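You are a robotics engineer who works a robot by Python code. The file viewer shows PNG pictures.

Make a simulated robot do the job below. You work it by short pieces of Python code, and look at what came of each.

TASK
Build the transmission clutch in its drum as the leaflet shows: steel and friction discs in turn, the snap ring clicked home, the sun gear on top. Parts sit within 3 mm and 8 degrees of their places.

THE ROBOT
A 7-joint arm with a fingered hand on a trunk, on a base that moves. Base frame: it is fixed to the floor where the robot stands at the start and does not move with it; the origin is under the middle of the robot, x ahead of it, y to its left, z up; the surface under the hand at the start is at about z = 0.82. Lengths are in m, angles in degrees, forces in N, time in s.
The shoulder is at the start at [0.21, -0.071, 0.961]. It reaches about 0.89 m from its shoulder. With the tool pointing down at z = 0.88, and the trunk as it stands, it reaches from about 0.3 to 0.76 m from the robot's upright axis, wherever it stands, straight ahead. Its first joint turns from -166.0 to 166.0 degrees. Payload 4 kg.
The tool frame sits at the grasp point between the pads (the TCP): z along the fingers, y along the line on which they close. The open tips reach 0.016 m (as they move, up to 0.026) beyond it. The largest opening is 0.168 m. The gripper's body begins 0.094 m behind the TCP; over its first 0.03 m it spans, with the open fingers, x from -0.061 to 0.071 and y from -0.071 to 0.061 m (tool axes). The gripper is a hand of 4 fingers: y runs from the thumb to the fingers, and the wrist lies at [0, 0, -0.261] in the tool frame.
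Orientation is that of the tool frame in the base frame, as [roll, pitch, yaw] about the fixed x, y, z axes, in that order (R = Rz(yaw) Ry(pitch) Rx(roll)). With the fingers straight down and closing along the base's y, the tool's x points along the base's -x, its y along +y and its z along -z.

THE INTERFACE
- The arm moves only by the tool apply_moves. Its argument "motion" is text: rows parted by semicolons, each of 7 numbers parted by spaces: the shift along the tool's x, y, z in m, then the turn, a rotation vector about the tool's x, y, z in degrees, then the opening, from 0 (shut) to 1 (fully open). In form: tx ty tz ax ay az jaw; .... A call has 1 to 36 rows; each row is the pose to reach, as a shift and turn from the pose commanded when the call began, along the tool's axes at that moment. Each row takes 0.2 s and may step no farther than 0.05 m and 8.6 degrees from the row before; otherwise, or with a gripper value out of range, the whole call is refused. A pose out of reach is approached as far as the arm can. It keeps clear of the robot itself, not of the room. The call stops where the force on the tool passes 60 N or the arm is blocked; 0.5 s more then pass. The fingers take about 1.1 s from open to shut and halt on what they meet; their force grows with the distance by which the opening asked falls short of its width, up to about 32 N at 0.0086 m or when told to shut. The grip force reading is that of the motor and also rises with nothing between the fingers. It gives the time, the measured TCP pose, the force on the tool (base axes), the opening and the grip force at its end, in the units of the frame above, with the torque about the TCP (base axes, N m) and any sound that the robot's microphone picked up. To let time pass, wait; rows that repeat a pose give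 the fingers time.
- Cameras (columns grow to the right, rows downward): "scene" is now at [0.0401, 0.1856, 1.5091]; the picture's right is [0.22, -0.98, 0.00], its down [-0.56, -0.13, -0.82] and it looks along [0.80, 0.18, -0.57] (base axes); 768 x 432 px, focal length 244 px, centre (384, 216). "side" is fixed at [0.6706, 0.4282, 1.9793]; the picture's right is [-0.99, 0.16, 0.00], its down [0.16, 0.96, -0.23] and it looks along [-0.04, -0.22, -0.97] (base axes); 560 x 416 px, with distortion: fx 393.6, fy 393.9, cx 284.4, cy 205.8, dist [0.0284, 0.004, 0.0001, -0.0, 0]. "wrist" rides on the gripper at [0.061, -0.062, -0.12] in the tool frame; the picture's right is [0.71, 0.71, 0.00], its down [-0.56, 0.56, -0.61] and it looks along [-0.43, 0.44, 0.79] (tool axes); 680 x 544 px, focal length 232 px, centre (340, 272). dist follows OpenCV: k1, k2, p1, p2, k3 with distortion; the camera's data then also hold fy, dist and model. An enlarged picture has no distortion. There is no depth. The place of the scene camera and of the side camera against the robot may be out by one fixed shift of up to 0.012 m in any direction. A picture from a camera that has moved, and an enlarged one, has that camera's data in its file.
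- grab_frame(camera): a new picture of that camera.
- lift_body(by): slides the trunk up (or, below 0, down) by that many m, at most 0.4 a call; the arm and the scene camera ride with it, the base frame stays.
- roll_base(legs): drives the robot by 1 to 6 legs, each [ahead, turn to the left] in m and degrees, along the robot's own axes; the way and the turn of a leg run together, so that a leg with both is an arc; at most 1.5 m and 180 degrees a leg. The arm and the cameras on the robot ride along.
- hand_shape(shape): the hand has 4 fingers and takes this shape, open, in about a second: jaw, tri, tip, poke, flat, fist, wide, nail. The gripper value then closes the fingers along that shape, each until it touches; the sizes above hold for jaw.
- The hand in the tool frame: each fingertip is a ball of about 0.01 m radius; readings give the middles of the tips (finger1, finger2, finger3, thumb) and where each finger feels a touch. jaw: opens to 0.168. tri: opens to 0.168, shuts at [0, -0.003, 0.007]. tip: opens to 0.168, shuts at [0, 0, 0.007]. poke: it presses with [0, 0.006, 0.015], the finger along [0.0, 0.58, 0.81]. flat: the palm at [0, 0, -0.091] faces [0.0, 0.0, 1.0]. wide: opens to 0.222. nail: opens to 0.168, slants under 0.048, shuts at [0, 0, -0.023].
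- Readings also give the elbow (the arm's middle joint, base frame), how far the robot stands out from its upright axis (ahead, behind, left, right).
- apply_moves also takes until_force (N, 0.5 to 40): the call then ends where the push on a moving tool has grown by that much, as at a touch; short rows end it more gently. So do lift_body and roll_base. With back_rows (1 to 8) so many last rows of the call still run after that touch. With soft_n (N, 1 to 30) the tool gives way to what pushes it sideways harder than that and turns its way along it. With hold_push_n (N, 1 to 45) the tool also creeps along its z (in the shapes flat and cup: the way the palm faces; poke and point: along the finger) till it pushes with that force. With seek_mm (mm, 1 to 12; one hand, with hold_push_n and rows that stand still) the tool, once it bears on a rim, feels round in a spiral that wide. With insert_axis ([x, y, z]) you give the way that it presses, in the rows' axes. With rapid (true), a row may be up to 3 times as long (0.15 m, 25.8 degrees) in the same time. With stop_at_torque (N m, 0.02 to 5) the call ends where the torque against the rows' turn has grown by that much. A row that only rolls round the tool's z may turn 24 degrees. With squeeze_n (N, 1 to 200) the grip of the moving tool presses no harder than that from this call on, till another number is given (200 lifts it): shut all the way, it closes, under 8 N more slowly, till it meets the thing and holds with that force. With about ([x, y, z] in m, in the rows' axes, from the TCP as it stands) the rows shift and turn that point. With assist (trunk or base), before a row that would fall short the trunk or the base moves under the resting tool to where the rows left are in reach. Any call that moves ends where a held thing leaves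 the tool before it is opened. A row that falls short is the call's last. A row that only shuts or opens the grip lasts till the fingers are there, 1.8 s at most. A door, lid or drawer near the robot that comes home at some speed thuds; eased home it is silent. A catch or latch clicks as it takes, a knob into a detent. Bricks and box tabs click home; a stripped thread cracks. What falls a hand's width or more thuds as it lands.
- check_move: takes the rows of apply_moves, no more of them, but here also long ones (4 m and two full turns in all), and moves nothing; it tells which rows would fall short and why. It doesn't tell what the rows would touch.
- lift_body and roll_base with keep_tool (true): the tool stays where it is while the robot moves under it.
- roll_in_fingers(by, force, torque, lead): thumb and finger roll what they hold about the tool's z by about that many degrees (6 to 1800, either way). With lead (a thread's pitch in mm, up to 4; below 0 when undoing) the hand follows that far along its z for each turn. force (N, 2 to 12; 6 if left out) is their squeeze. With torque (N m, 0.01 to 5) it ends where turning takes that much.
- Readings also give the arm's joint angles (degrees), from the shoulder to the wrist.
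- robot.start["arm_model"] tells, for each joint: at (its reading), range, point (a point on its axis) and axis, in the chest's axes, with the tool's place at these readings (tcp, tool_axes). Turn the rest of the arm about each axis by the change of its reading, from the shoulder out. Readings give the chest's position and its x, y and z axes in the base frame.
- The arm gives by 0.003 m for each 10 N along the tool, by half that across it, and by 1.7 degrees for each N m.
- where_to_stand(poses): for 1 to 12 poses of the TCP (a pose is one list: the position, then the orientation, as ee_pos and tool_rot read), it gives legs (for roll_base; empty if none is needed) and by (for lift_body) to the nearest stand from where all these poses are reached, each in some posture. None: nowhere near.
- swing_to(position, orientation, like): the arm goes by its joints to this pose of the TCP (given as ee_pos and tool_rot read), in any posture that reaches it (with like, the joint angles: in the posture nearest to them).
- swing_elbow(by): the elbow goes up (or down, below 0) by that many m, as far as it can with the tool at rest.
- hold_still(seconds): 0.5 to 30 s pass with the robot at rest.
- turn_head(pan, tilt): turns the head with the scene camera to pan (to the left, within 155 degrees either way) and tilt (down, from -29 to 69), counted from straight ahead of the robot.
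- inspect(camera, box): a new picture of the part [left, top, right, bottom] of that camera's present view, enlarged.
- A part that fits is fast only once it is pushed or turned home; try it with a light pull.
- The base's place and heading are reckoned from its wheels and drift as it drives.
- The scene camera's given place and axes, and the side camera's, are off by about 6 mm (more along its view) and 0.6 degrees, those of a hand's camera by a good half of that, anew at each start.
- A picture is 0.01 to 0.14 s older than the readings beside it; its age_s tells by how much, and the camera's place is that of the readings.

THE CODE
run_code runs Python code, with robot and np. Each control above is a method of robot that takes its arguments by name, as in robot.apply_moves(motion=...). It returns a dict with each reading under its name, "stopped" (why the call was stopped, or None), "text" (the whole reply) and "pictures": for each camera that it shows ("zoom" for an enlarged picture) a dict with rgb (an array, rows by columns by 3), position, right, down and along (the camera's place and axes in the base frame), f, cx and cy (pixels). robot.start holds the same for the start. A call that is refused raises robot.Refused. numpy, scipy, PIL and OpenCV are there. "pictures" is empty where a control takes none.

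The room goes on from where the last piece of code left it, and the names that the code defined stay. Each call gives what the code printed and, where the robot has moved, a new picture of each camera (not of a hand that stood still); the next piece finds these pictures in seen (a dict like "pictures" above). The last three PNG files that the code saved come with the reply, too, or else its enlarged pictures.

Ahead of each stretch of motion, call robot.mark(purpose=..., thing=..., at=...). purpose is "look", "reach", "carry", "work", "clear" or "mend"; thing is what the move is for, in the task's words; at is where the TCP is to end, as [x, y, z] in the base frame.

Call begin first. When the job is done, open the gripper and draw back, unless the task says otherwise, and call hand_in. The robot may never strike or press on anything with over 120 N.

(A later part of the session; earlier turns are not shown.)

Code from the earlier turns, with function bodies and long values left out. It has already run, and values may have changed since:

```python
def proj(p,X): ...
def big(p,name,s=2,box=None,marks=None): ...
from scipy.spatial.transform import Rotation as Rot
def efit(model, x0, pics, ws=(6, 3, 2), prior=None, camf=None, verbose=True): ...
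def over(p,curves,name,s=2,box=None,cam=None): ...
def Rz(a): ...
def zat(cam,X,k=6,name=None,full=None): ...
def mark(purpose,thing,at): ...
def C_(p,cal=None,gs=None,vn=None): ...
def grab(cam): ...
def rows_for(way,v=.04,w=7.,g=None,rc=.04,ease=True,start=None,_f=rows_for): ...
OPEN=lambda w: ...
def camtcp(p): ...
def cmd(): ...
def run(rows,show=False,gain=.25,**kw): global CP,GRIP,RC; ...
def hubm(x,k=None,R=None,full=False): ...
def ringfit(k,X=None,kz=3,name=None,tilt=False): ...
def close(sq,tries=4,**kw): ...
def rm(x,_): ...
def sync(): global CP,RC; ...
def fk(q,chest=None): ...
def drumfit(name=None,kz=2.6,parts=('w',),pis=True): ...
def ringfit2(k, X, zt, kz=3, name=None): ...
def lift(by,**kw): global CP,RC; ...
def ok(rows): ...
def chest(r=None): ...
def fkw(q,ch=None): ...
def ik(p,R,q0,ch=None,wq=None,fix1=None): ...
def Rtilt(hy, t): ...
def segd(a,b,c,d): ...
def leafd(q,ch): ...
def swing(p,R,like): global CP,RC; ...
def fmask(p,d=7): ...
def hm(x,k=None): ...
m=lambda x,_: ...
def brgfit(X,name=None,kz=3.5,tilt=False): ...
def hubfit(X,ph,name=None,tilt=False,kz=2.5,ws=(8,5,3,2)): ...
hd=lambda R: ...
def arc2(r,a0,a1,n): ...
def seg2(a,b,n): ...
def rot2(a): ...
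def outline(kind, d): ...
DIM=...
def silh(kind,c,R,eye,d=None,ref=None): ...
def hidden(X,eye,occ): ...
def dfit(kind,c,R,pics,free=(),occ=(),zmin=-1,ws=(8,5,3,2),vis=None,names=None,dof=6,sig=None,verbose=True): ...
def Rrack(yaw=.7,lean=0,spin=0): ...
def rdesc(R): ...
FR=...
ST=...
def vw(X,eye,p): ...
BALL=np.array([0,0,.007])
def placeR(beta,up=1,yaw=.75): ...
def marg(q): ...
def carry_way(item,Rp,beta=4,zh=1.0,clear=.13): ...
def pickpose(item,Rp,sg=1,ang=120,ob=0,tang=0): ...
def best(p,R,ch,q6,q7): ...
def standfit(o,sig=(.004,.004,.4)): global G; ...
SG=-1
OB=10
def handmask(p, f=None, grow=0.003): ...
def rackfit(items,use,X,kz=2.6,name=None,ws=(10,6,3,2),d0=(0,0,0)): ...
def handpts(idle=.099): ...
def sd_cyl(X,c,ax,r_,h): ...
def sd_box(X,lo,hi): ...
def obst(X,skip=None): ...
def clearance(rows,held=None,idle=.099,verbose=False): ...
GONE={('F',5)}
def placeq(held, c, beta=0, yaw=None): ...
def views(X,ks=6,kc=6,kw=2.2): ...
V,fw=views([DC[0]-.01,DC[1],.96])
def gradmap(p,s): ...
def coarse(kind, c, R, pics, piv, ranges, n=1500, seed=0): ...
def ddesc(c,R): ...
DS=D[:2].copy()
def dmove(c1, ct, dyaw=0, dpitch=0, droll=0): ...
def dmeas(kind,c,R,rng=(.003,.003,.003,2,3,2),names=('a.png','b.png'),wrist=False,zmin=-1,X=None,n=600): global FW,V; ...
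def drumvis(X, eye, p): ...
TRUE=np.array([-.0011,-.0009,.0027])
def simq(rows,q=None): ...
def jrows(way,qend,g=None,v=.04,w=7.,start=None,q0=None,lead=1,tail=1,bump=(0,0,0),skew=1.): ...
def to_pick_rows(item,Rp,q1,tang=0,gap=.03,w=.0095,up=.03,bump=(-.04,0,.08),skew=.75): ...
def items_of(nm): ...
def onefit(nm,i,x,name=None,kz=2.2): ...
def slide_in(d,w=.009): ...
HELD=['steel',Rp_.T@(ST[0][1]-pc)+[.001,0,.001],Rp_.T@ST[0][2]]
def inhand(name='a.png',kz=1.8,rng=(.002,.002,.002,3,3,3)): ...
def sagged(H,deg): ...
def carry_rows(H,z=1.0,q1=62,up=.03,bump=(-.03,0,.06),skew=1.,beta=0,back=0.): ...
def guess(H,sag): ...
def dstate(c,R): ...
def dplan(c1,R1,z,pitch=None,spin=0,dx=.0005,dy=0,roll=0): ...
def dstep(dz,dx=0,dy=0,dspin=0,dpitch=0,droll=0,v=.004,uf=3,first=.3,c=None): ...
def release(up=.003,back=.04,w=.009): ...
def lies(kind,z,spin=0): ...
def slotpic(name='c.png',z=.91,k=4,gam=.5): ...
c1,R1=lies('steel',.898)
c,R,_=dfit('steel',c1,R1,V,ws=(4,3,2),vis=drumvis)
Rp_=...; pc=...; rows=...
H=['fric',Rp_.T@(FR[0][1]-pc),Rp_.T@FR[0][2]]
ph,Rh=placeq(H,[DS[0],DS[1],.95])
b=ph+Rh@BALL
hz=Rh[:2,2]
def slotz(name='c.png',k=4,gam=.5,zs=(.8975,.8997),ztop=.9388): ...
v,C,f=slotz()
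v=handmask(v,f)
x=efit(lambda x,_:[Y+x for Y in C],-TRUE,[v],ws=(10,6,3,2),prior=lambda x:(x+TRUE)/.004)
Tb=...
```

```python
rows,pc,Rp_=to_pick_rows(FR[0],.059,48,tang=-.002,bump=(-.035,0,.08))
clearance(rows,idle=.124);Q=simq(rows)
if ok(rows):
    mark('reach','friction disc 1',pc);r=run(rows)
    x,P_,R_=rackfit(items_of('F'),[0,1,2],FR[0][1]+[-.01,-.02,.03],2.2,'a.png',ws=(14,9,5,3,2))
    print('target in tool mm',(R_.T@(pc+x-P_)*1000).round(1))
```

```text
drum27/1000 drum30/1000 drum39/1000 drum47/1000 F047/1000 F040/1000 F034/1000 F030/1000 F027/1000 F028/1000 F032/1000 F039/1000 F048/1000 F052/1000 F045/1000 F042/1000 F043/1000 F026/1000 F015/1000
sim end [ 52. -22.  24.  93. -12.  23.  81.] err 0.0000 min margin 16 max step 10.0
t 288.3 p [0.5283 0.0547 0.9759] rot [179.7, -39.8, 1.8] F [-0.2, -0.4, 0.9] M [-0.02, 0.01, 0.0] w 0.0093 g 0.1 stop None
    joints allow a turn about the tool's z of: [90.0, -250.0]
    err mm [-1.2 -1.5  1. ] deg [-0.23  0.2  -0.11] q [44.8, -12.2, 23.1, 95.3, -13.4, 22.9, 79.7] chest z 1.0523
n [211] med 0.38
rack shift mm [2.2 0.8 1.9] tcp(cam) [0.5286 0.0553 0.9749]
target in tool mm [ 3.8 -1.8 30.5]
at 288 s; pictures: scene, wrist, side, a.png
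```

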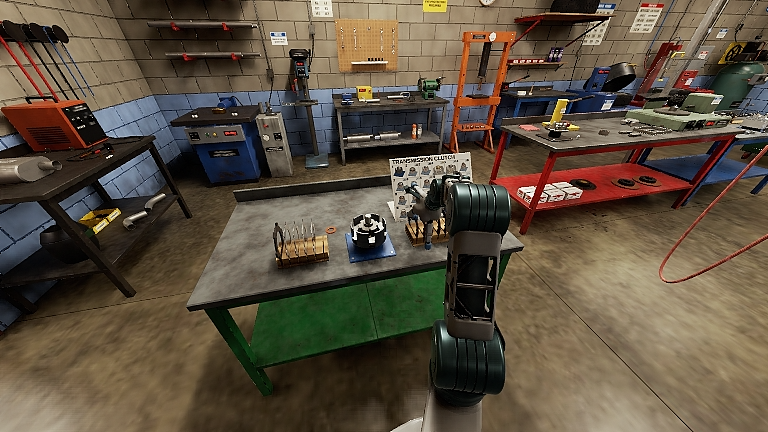

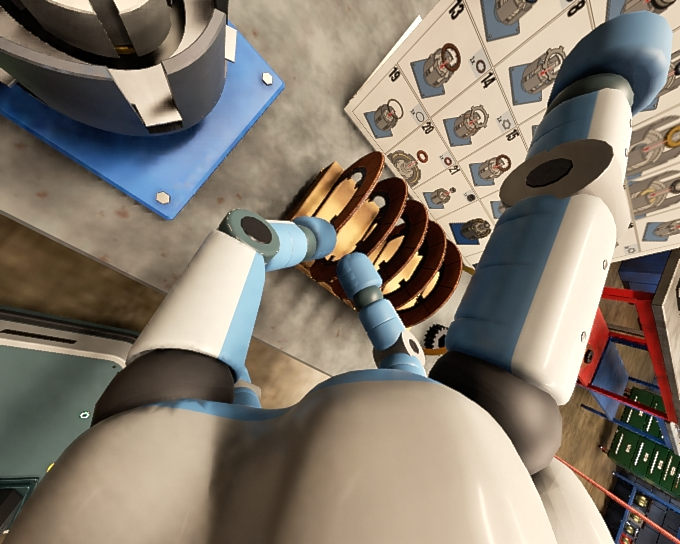

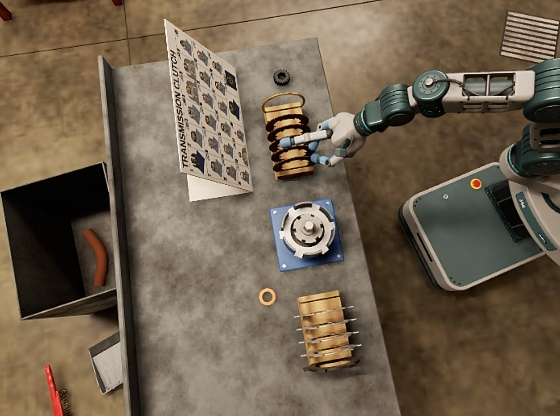

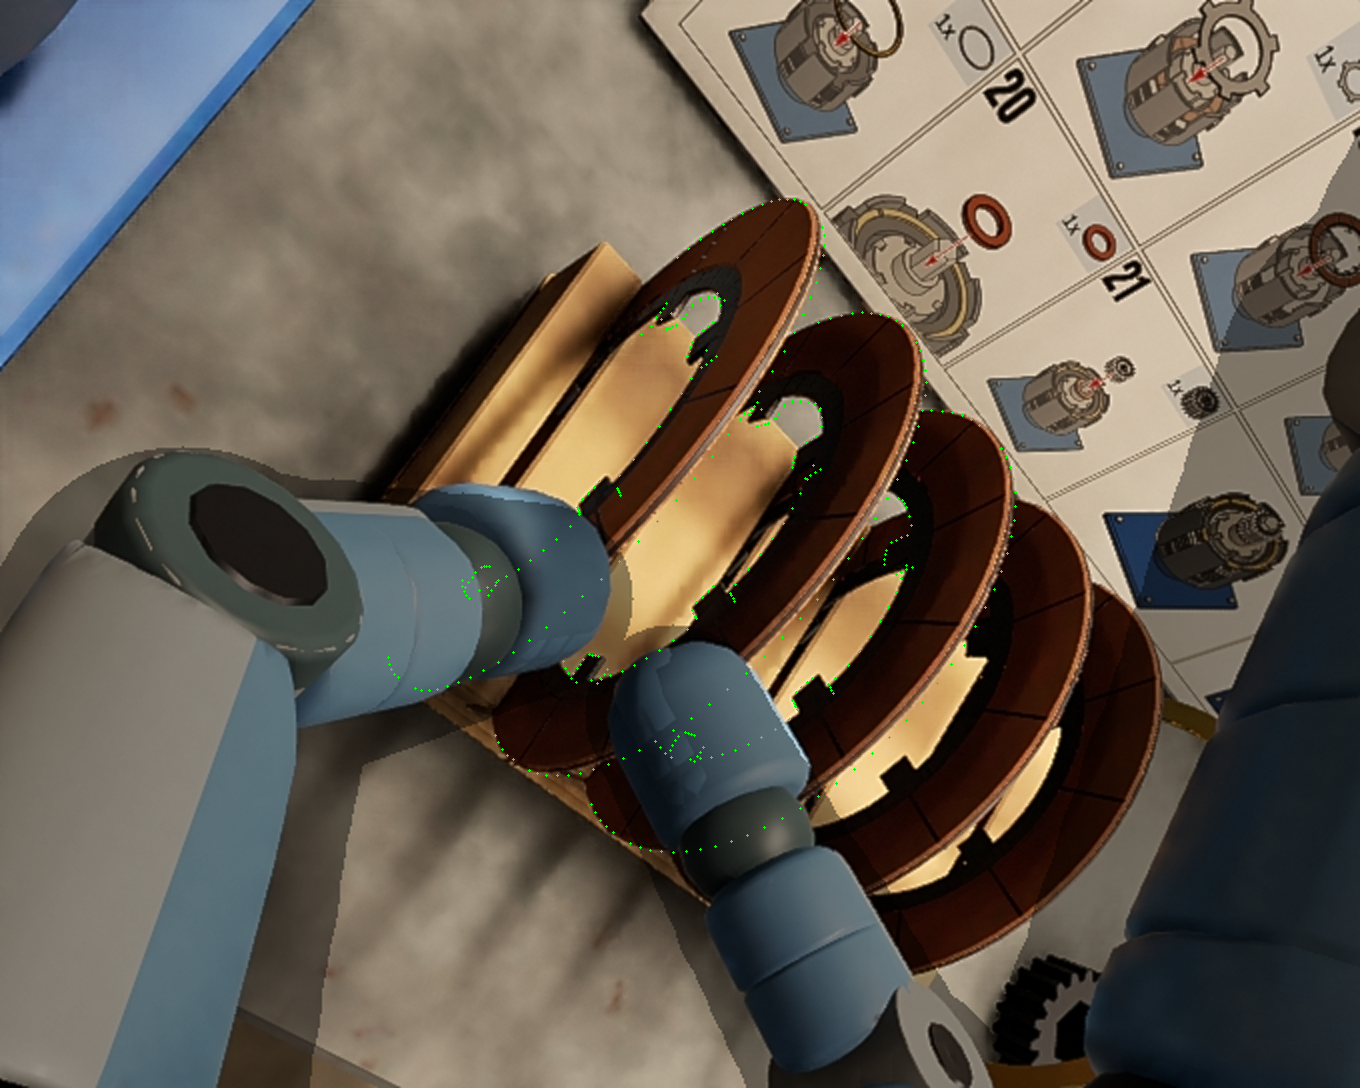

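```python
def rackfit2(nm,X,kz=2.2,name=None,ws=(8,5,3,2),d0=(0,0,0),gam=.6,use=None):
    items=items_of(nm);use=use or [i for i,it in enumerate(items) if it is not None and it[0]==items[[j for j,t in enumerate(items) if t is not None][0]][0]]
    f=grab('wrist');w=handmask(zat('wrist',X,kz,full=f),f);w['rgb']=(255*(np.asarray(w['rgb'])/255.)**gam).astype(np.uint8);cam=C_(w);eye=cam['position'];Cs=[];d0=np.array(d0,float)
    for k,i in enumerate(use):
        for Y in silh(*items[i],eye-d0):
            q=proj(cam,Y+d0);m=(Y[:,2]>.871)&~hidden(Y,eye-d0,[it for j,it in enumerate(items) if j!=i and it is not None])&(q[:,0]>4)&(q[:,0]<676)&(q[:,1]>4)&(q[:,1]<540)
            idx=np.where(m)[0];Cs+=[(k,i,Y[g]) for g in np.split(idx,np.where(np.diff(idx)>1)[0]+1) if len(g)>2]
    def mod(x,_=0):
        out=[]
        for k,i,Y in Cs:
            c,R=items[i][1:];Q=Rot.from_rotvec(R[:,2]*x[3+k]*15).as_matrix();out.append((Y-c)@Q.T+c+x[:3])
        return out
    x=efit(mod,np.r_[d0,np.zeros(len(use))],[w],ws=ws,prior=lambda x:np.r_[(x[:3]-d0)/.004,x[3:]/.003]);P_,R_=camtcp(f);sp=np.degrees(x[3:]*15)
    print('rack shift mm',(x[:3]*1000).round(1),'spins',sp.round(1))
    if name: over(w,mod(x),name,2,cam=cam)
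    i=use[0];return x[:3],[items[i][0],items[i][1]+x[:3],items[i][2]@Rz(sp[0])],P_,R_
x,it,P_,R_=rackfit2('F',FR[2][1]+[0,0,.02],2.8,'a.png',d0=x)
p2,R2=pickpose(it,.059,SG,ob=OB,tang=-.002);print('target in tool',(R_.T@(p2-P_)*1000).round(1))
```

```text
n [250] med 0.35
rack shift mm [2.  0.8 1.9] spins [-0.6  0.2 -0.4 -0.2  0.6]
target in tool [ 4.4 -1.7 30.5]
at 288 s; pictures: a.png
```

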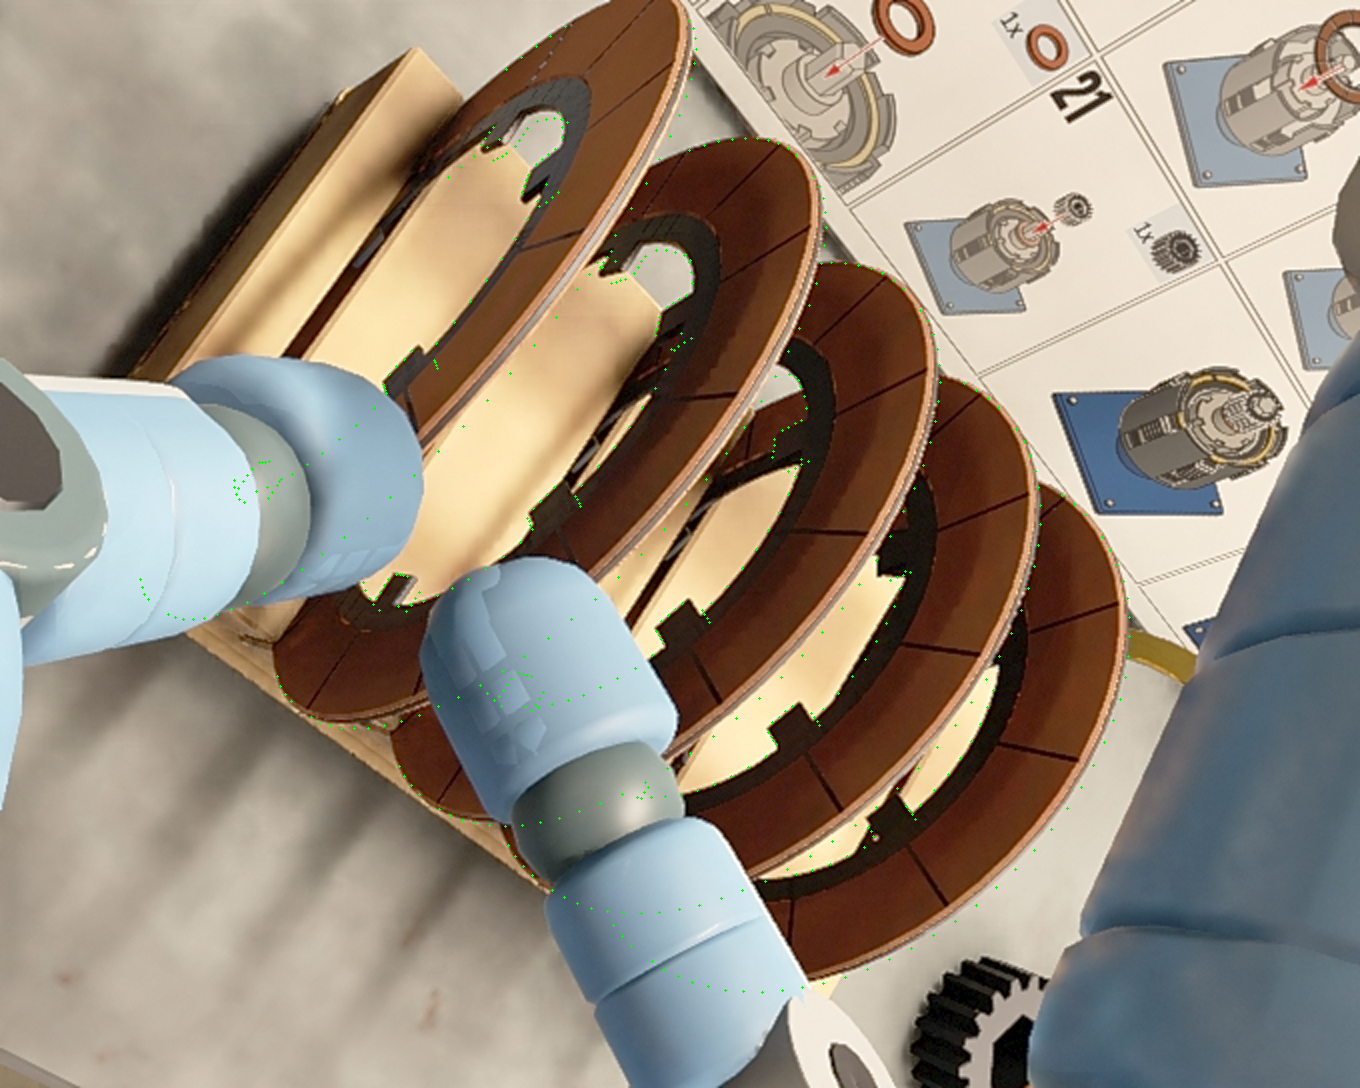

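```python
r=slide_in([.0037,-.0016,.0297])
x,it,P_,R_=rackfit2('F',FR[2][1]+[0,0,.02],2.4,'a.png',d0=x)
print('target in tool mm',(R_.T@(pc+x-P_)*1000).round(1))
```

```text
t 290.1 p [0.5499 0.0572 0.9545] rot [179.5, -39.8, 1.9] F [-0.4, -0.6, 0.4] M [-0.01, -0.03, 0.0] w 0.0093 g 0.0 stop None
    joints allow a turn about the tool's z of: [90.0, -250.0]
    err mm [-0.4  0.5 -0.4] deg [-0.15 -0.05 -0.01] q [43.4, -11.7, 28.2, 91.6, -12.7, 21.4, 79.8] chest z 1.0523
    tips [[0.1238, 0.0002, -0.0121], [-0.0005, 0.0142, 0.0058], [-0.124, 0.0006, -0.0119], [-0.0004, -0.0139, 0.0068]]
n [240] med 0.59
rack shift mm [ 1.2 -0.9  1.6] spins [-3.4 -6.7  0.2 -0.6  0. ]
target in tool mm [0.4 1.2 2.3]
at 290 s; pictures: scene, wrist, side, a.png
```

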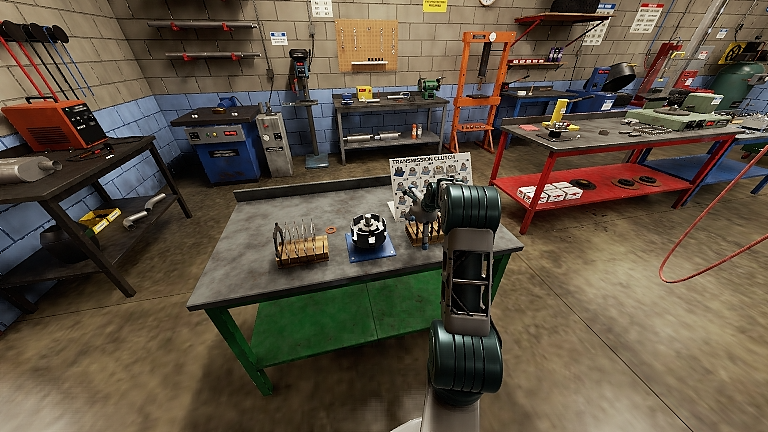

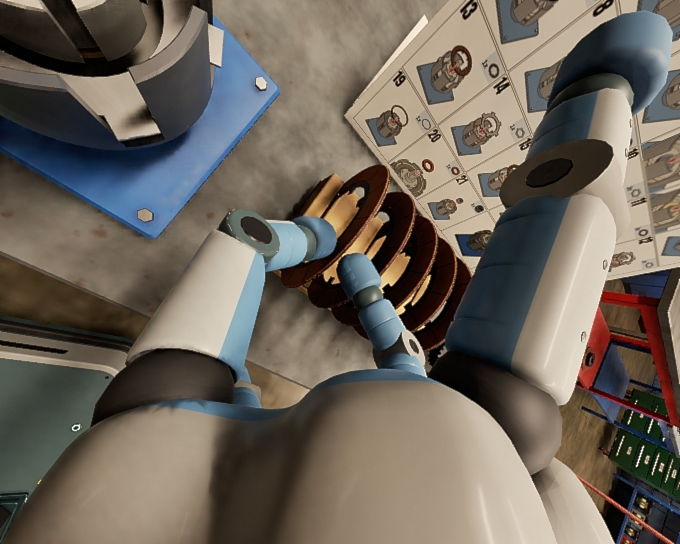

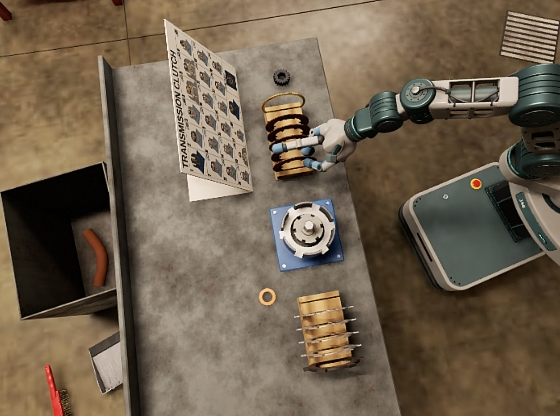

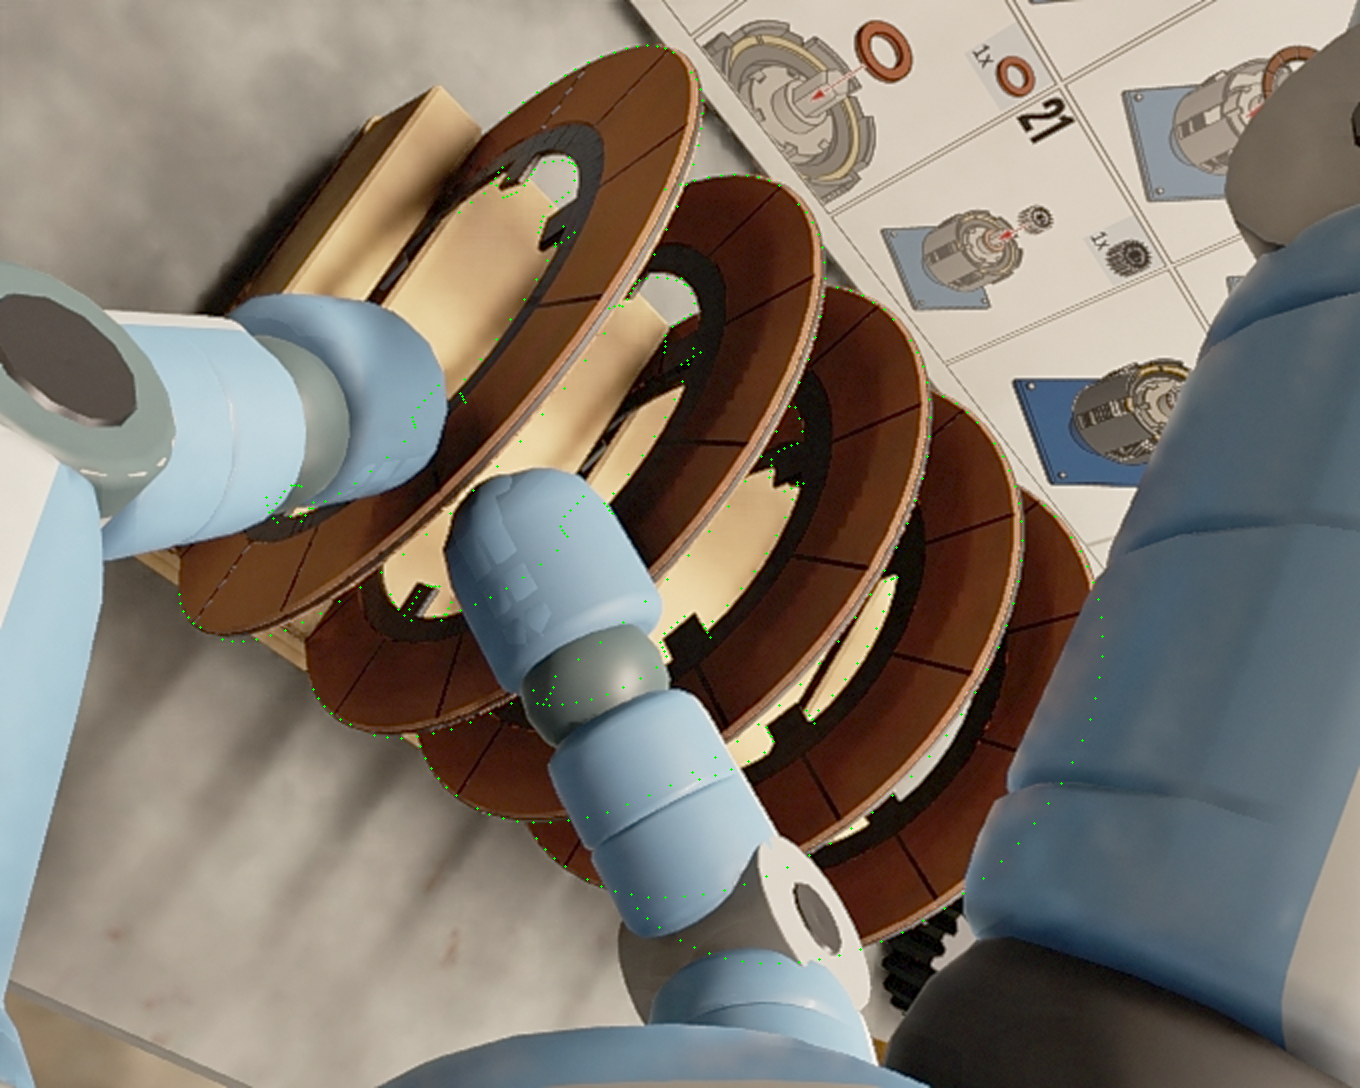

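```python
def pinch_lift(nm,i,d,label,lift=.05):
    global HELD
    p0,R0=cmd();a=p0+R0@np.array(d)
    if np.linalg.norm(d)>.0009: run([(a,R0,OPEN(.009))])
    r=close(30);f=grab('wrist');P_,R_=camtcp(f);it=(ST if nm=='S' else FR)[i]
    HELD=[it[0],R_.T@(it[1]+x-P_)*[1,0,1],Rp_.T@it[2]];GONE.add((nm,i));print('held centre',(HELD[1]*1000).round(1))
    mark('carry',label,[DS[0]-.07,DS[1],.99]);p0,R0=cmd();return run(rows_for([(p0+[0,0,.02],R0),(p0+[0,0,lift],R0)],v=.015,g=0.),show=True)
r=pinch_lift('F',0,[0,.0008,.0025],'friction disc 1')
h=inhand()
for q1 in (62,):
    rows,ph,Rh=carry_rows(HELD,z=1.0,q1=q1,up=.02,bump=(-.04,0,.05))
    print(len(rows),ph);clearance(rows,HELD);clearance(rows,sagged(HELD,10));Q=simq(rows)
```

```text
t 290.7 p [0.552  0.0551 0.9537] rot [179.5, -39.8, 1.9] F [0.5, 0.1, 0.7] M [-0.02, 0.02, 0.01] w 0.0093 g 0.1 stop None
    joints allow a turn about the tool's z of: [90.0, -250.0]
    err mm [ 0.3 -1.   0.8] deg [-0.11 -0.04 -0.01] q [43.3, -11.5, 29.1, 90.7, -12.8, 21.4, 79.7] chest z 1.0523
t 292.0 p [0.5519 0.0554 0.9534] rot [179.5, -39.8, 1.9] F [0.0, -0.1, -0.7] M [-0.01, 0.0, 0.02] w 0.0019 g 30.4 stop None
    mean force: [-0.04, 0.22, 0.01]
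    touch: [-, [-0.0004, 0.0017, 0.0043], -, [0.0001, 0.0001, 0.0049]]
    joints allow a turn about the tool's z of: [90.0, -250.0]
    err mm [-0.  -0.4  0.3] deg [-0.08 -0.03 -0.  ] q [43.3, -11.5, 29.1, 90.7, -12.7, 21.4, 79.7] chest z 1.0523
    tips [[0.1105, 0.0, -0.002], [-0.0003, 0.008, 0.0057], [-0.1108, -0.0001, -0.0026], [0.0002, -0.0065, 0.0053]]
held centre [-12.7  -0.   62.6]
t 293.4 p [0.5515 0.0563 1.0037] rot [179.5, -39.8, 1.9] F [-0.1, -0.3, -1.2] M [0.0, 0.01, 0.01] w 0.0019 g 29.7 stop None
    touch: [-, [0.0001, 0.0019, 0.0045], -, [0.0007, 0.0, 0.0056]]
    joints allow a turn about the tool's z of: [90.0, -260.0]
    err mm [-0.4  0.6  0.5] deg [-0.06 -0.02 -0.  ] q [42.7, -10.5, 25.6, 85.6, -13.9, 29.9, 81.7] chest z 1.0523
    tips [[0.0974, 0.0002, 0.0041], [-0.0003, 0.008, 0.0057], [-0.0974, -0.0001, 0.0048], [0.0002, -0.0065, 0.0053]]
n [108] med 0.51
in hand [-14.5  -1.8  61.6] turn [ 0.9 -1.7  0.6]
21 [0.5158 0.2535 1.    ]
F149/F129 F147/F133 F145/F137 F144/F141 F144/F145 F145/F149 F146/F153 F148/F158 F151/F163 F155/F169 F159/drum75 F165/drum73 drum69/drum71 drum62/shaft66 drum55/shaft60 drum49/shaft56 drum44/shaft53 drum40/shaft51 drum37/shaft52 drum28/shaft38 drum21/shaft30
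F149/rackF33 F147/F140 F145/F144 F144/F148 F144/F152 F145/F156 F146/F161 F148/F165 F151/drum62 F155/drum59 F159/drum57 F165/drum55 drum69/drum53 drum62/drum52 drum55/shaft49 drum49/shaft43 drum44/shaft40 drum40/shaft38 drum37/shaft39 drum28/shaft27 drum21/shaft22
sim end [ 52. -48.  32. 128.  -5. -70.  -4.] err 0.0000 min margin 17 max step 6.0
at 293 s; pictures: scene, wrist, side, a.png
```

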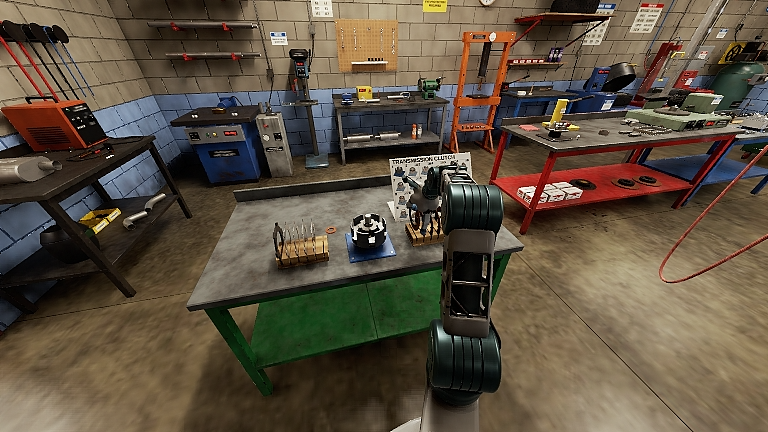

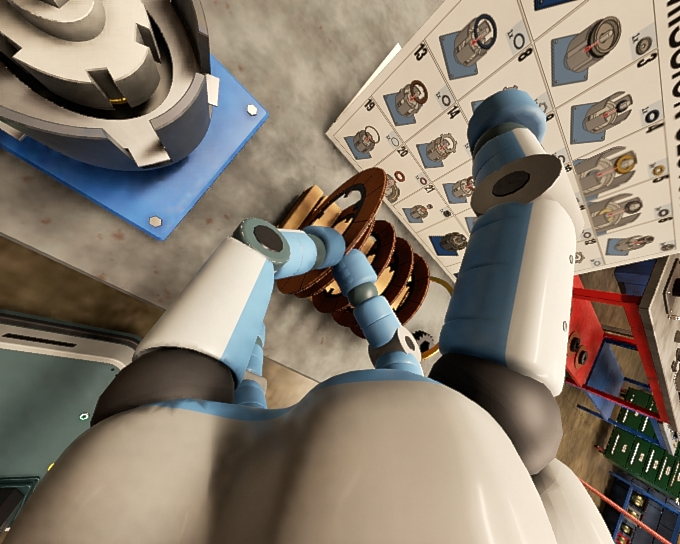

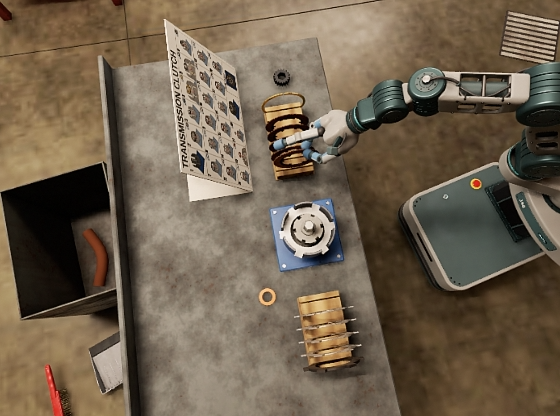

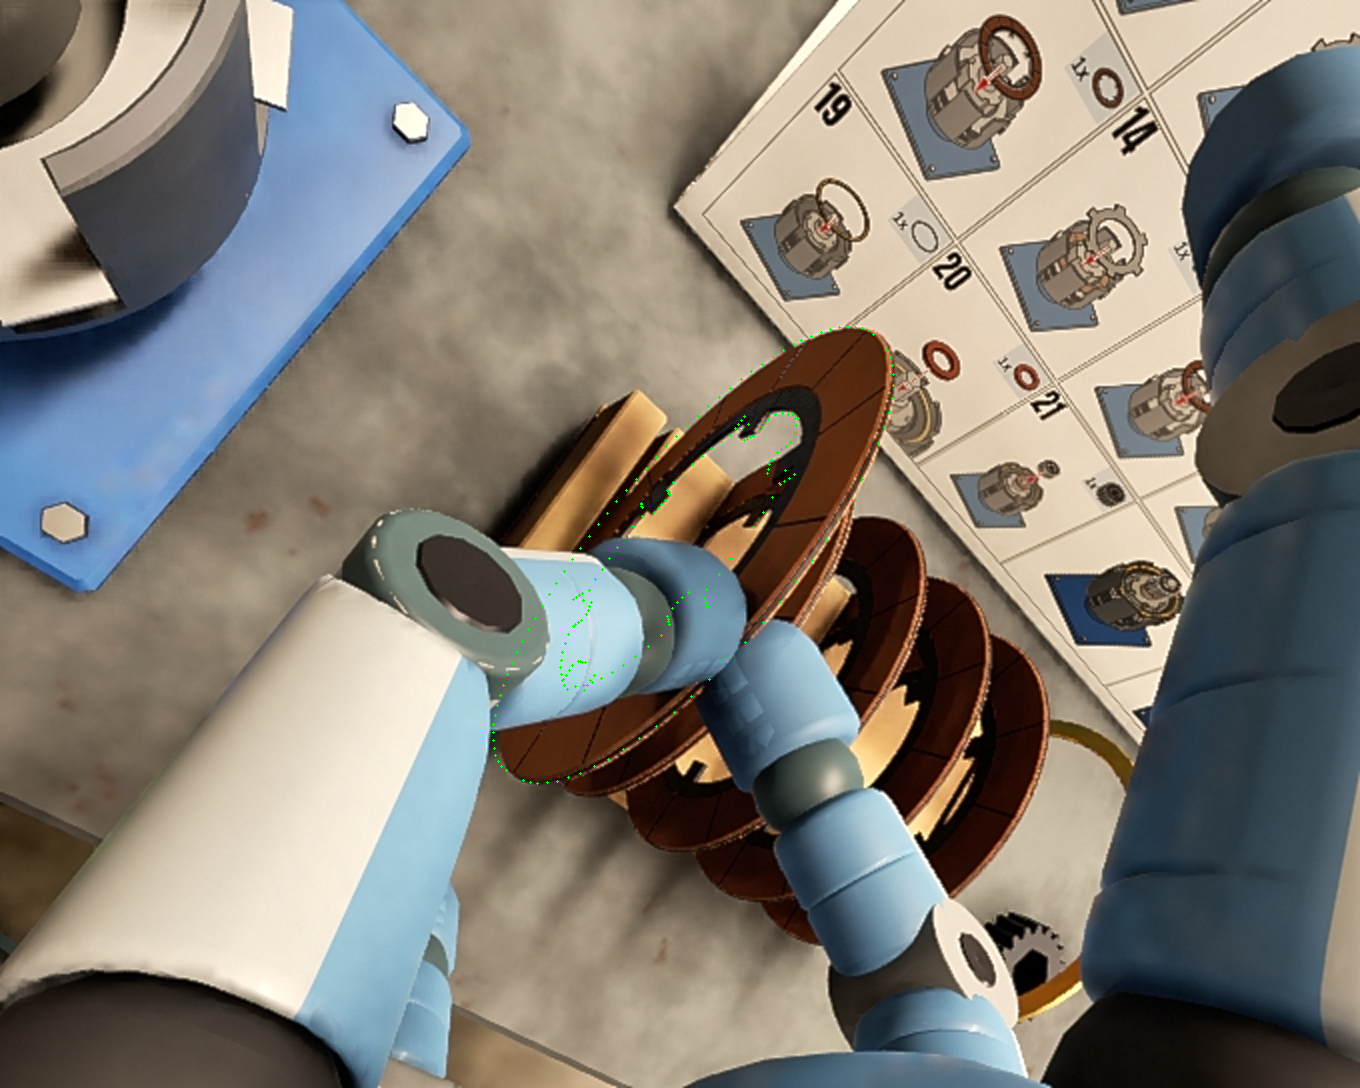

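```python
def carry_rows(H,z=1.0,q1=62,up=.03,bump=(-.03,0,.06),skew=1.,beta=0,back=0.,over_=.025,dyaw=0):
    ph,Rh=placeq(H,[DS[0]-TRUE[0]-back,DS[1]-TRUE[1],z],beta=beta);p0,R0=cmd()
    way=[(p0+[0,0,up],R0),(ph+[0,0,over_],Rh),(ph,Rh)]
    return jrows(way,[q1,-55,50,110,-25,-70,-25],g=0.,bump=bump,skew=skew,v=.035,w=6.),ph,Rh
rows,ph,Rh=carry_rows(HELD,z=.98,q1=62,up=.02,bump=(-.04,0,.05),over_=.04);clearance(rows,sagged(HELD,12));Q=simq(rows)
if ok(rows):
    mark('carry','friction disc 1',ph);r=run(rows,show=True)
    c,R=guess(HELD,10);c1,R1=dmeas('fric',c,R,[.006,.006,.005,5,8,5],X=c)
```

```text
F149/rackF34 F147/rackF41 F144/F145 F143/F150 F143/F154 F143/F158 F145/F162 F147/drum61 F150/drum57 F154/drum54 F158/drum51 F164/drum48 drum63/drum46 drum56/drum45 drum49/shaft41 drum43/shaft35 drum38/shaft32 drum35/shaft32 drum29/shaft26 drum13/shaft19 drum5/drum15
sim end [ 53. -49.  36. 126.  -4. -73.  -4.] err 0.0000 min margin 18 max step 6.0
t 298.1 p [0.5134 0.2547 0.9788] rot [89.9, -0.1, 101.7] F [-1.0, -0.4, -1.0] M [-0.02, 0.05, -0.01] w 0.002 g 30.2 stop None
    touch: [-, [0.0001, 0.0023, 0.0047], -, [0.0, 0.0006, 0.0059]]
    joints allow a turn about the tool's z of: [250.0, -190.0]
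    err mm [-2.4  1.2 -1.2] deg [ 0.12 -0.08  0.09] q [52.2, -48.2, 36.0, 127.4, -4.2, -73.5, -3.9] chest z 1.0532
    tips [[0.0968, -0.0005, 0.0054], [-0.0003, 0.008, 0.0057], [-0.0974, -0.0001, 0.0048], [0.0002, -0.0065, 0.0053]]
n [205, 163] med 0.42
fric centre-drum mm [-2.7  0.2] z 0.9755 pitch(far down) 8.0 roll(left down) -0.4 spin -2.3
   lower ball [0.5186 0.2561 0.9787] off slot middle mm 3.4 in-hand centre [-14.3  -9.8  60.9]
at 298 s; pictures: scene, wrist, side, a.png, b.png
```

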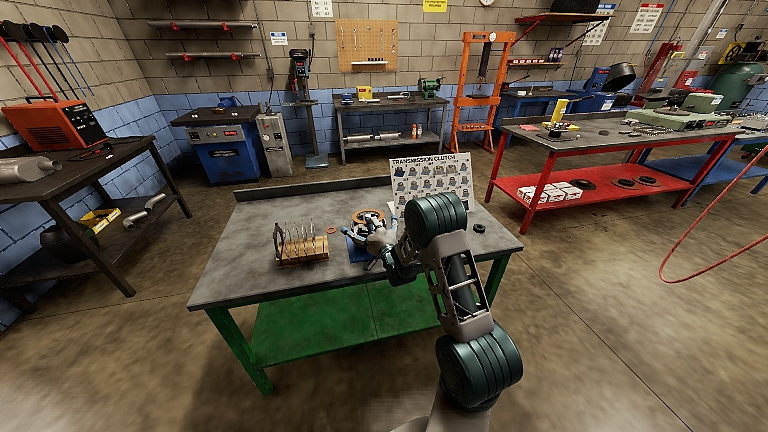

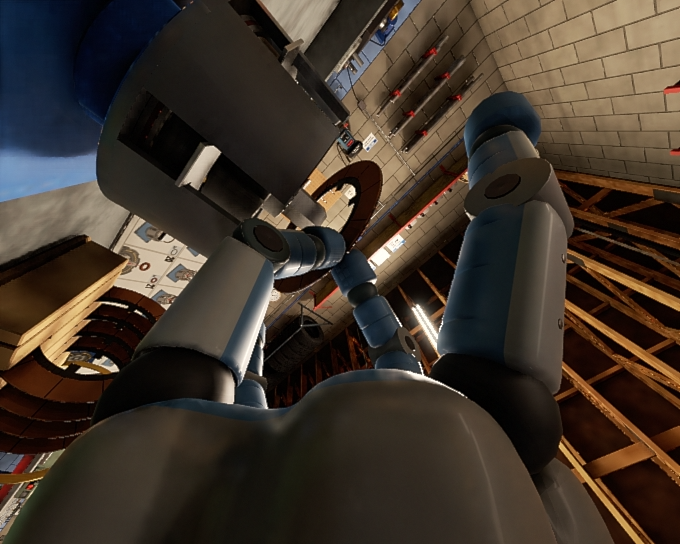

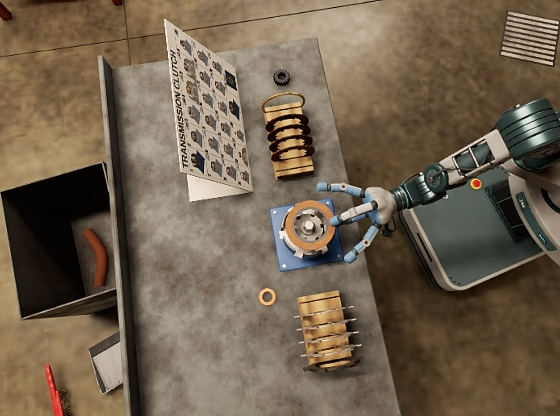

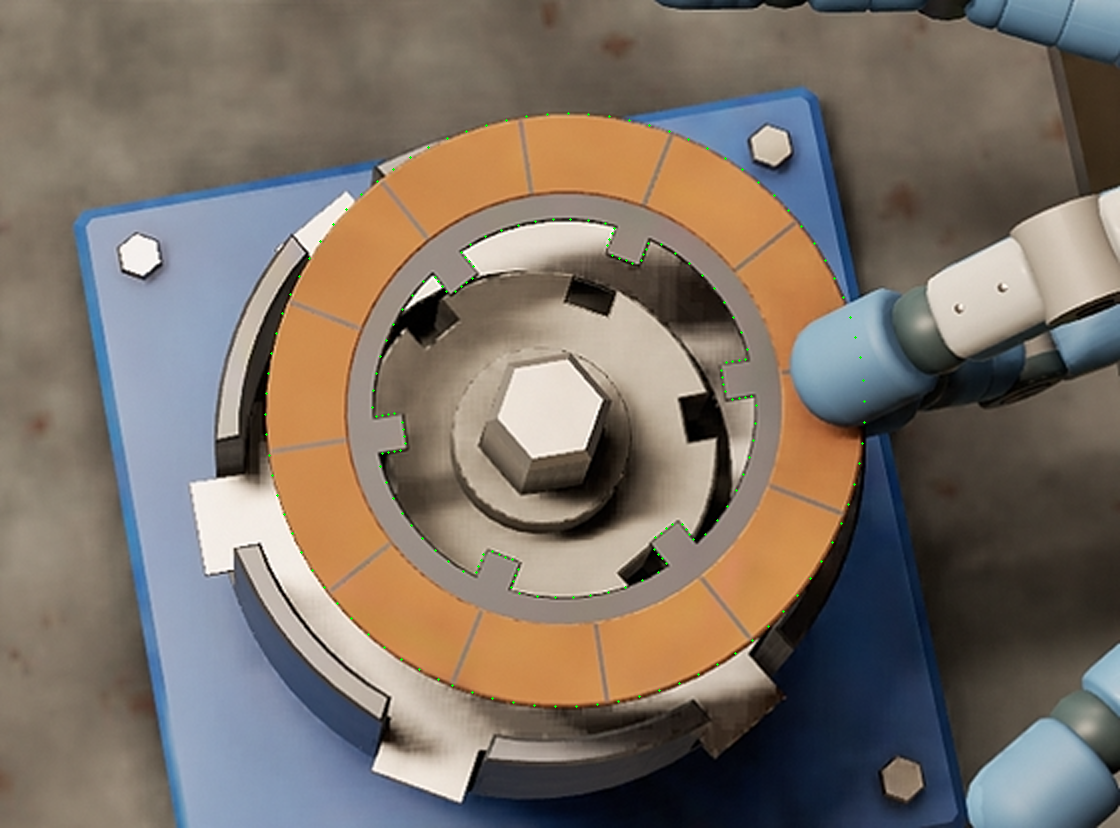

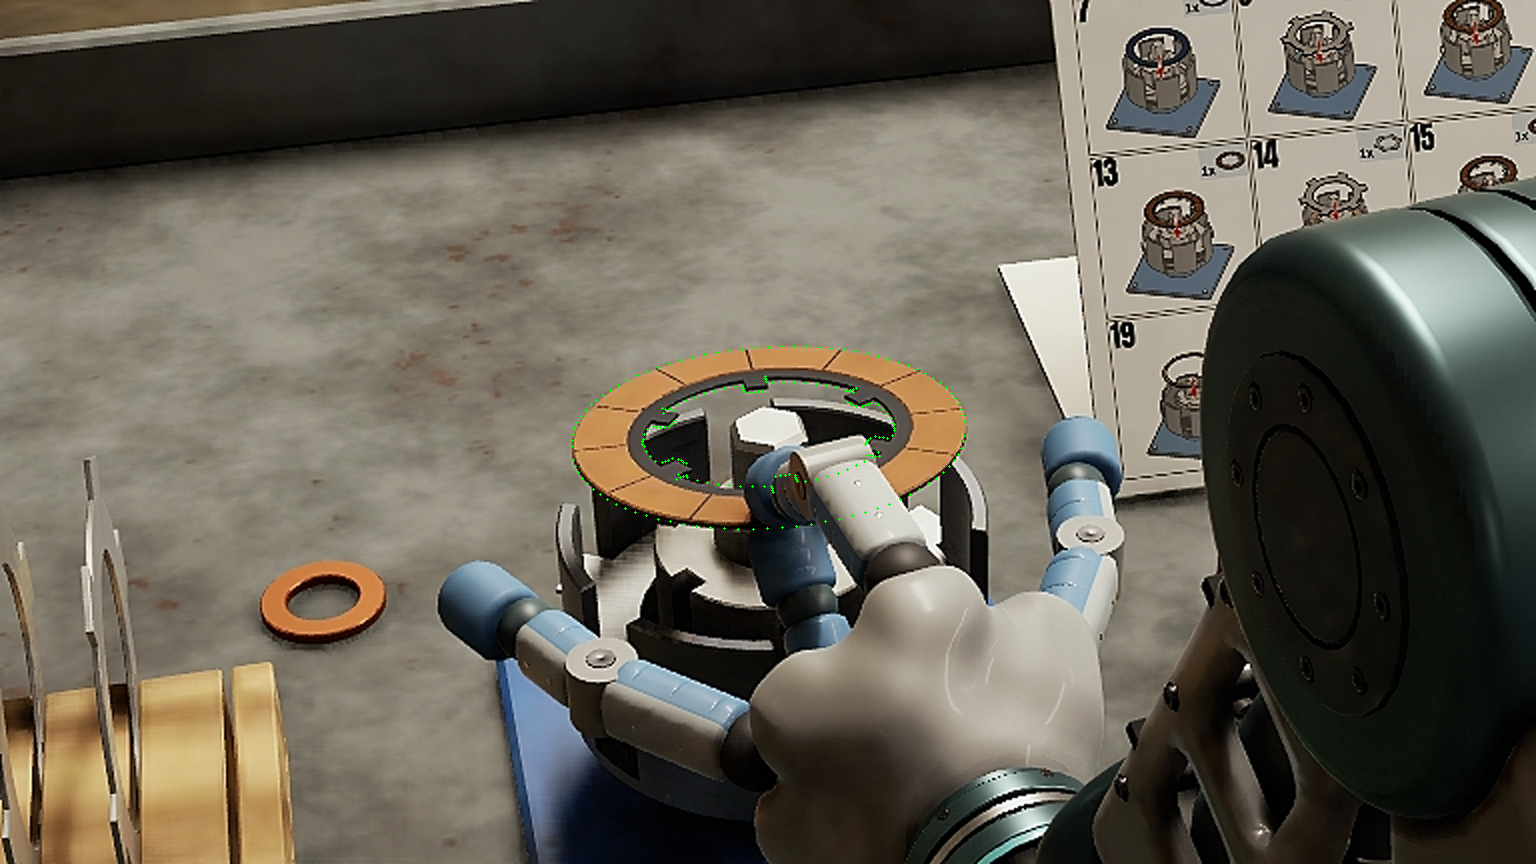

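```python
c,R,d=dfit('fric',c1,R1,V[:2],free=('ro','ri','rt','hw'),ws=(3,2),vis=drumvis);print(ddesc(c,R),d)
def hubtop(x,z=.9295):
    cx,cy,ph,Rh_,rg,hw=x;L=[]
    for k in range(6):
        M=rot2(60*k+ph*1000).T;b=np.sqrt(Rh_**2-hw**2);L+=[arc2(Rh_,11,49,10)@M,seg2([b,-hw],[rg,-hw],4)@M,seg2([rg,-hw],[rg,hw],5)@M,seg2([rg,hw],[b,hw],4)@M]
    return [np.c_[P+[cx,cy],np.full(len(P),z)] for P in L]
x0=[DS[0],DS[1],.00075,.0405,.033,.0055];cam=C_(V[0]);keep=[i for i,Y in enumerate(hubtop(x0)) if not hidden(Y,cam['position'],[('fric',c1,R1)]).mean()>.5]
xh=efit(lambda x,_:[hubtop(x)[i] for i in keep],x0,V[:1],ws=(6,3,2));print(((xh[:2]-DS)*1000).round(1),xh[2]*1000,xh[3:]);over(V[0],hubtop(xh),'a.png',2)
```

```text
n [207, 166] med 0.4
centre-drum mm [-2.7  0.2] z 0.9754 pitch(far down) 8.0 roll(left down) -0.2 spin -2.2 {'ro': np.float64(0.06458607898247942), 'ri': np.float64(0.04170141343025842), 'rt': np.float64(0.03521879553866959), 'hw': np.float64(0.003745481870241729), 't': 0.003}
n [71] med 0.21
[0.2 0. ] 0.6138846314517326 [0.0402 0.0335 0.0054]
at 298 s; pictures: a.png
```

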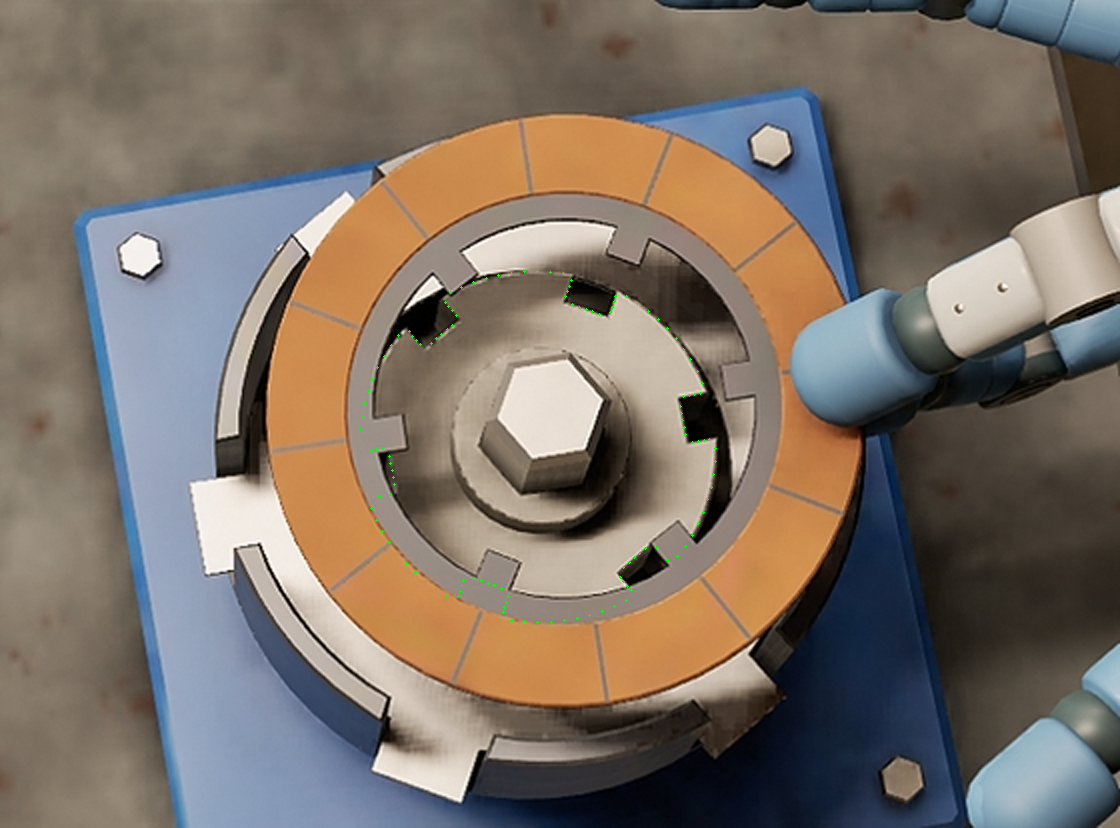

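```python
DIM['fric'].update(ro=.0646,ri=.0417,rt=.0352,hw=.00375);c1,R1=c,R
def dgo(z,spin=0,pitch=None,dx=.0003,dy=0,k=1.,v=.005,first=.45,roll=0,uf=3):
    pt,rl,sp=dstate(c1,R1);e=(DS+[dx,dy]-c1[:2])*k
    ct,Q=dstep(z-c1[2],e[0],e[1],(spin-sp)*k,0 if pitch is None else pitch-pt,(roll-rl)*k if abs(roll-rl)>1 else 0,v=v,first=first,uf=uf);return ct,Q@R1
ct,Rd=dgo(.942,spin=-.1,k=.85)
c1,R1=dmeas('fric',ct,Rd,[.003,.003,.003,2,3,2],X=ct)
```

```text
t 299.9 p [0.5182 0.2519 0.9457] rot [89.7, -0.2, 103.5] F [0.8, -0.4, -1.4] M [-0.02, 0.07, 0.01] w 0.0022 g 29.7 stop None
    touch: [-, [0.0, 0.0022, 0.0051], -, [0.0, -0.0003, 0.0053]]
    joints allow a turn about the tool's z of: [250.0, -180.0]
    err mm [ 0.5  0.2 -0.6] deg [ 0.23 -0.23  0.06] q [65.1, -61.5, 46.6, 116.1, -9.6, -72.8, -9.0] chest z 1.0532
n [208, 135] med 0.28
fric centre-drum mm [2.  0.1] z 0.9416 pitch(far down) 8.6 roll(left down) -0.5 spin -0.3
   lower ball [0.5222 0.2536 0.943 ] off slot middle mm -0.3 in-hand centre [-14.2  -8.2  61.8]
at 300 s; pictures: scene, wrist, side, a.png, b.png
```

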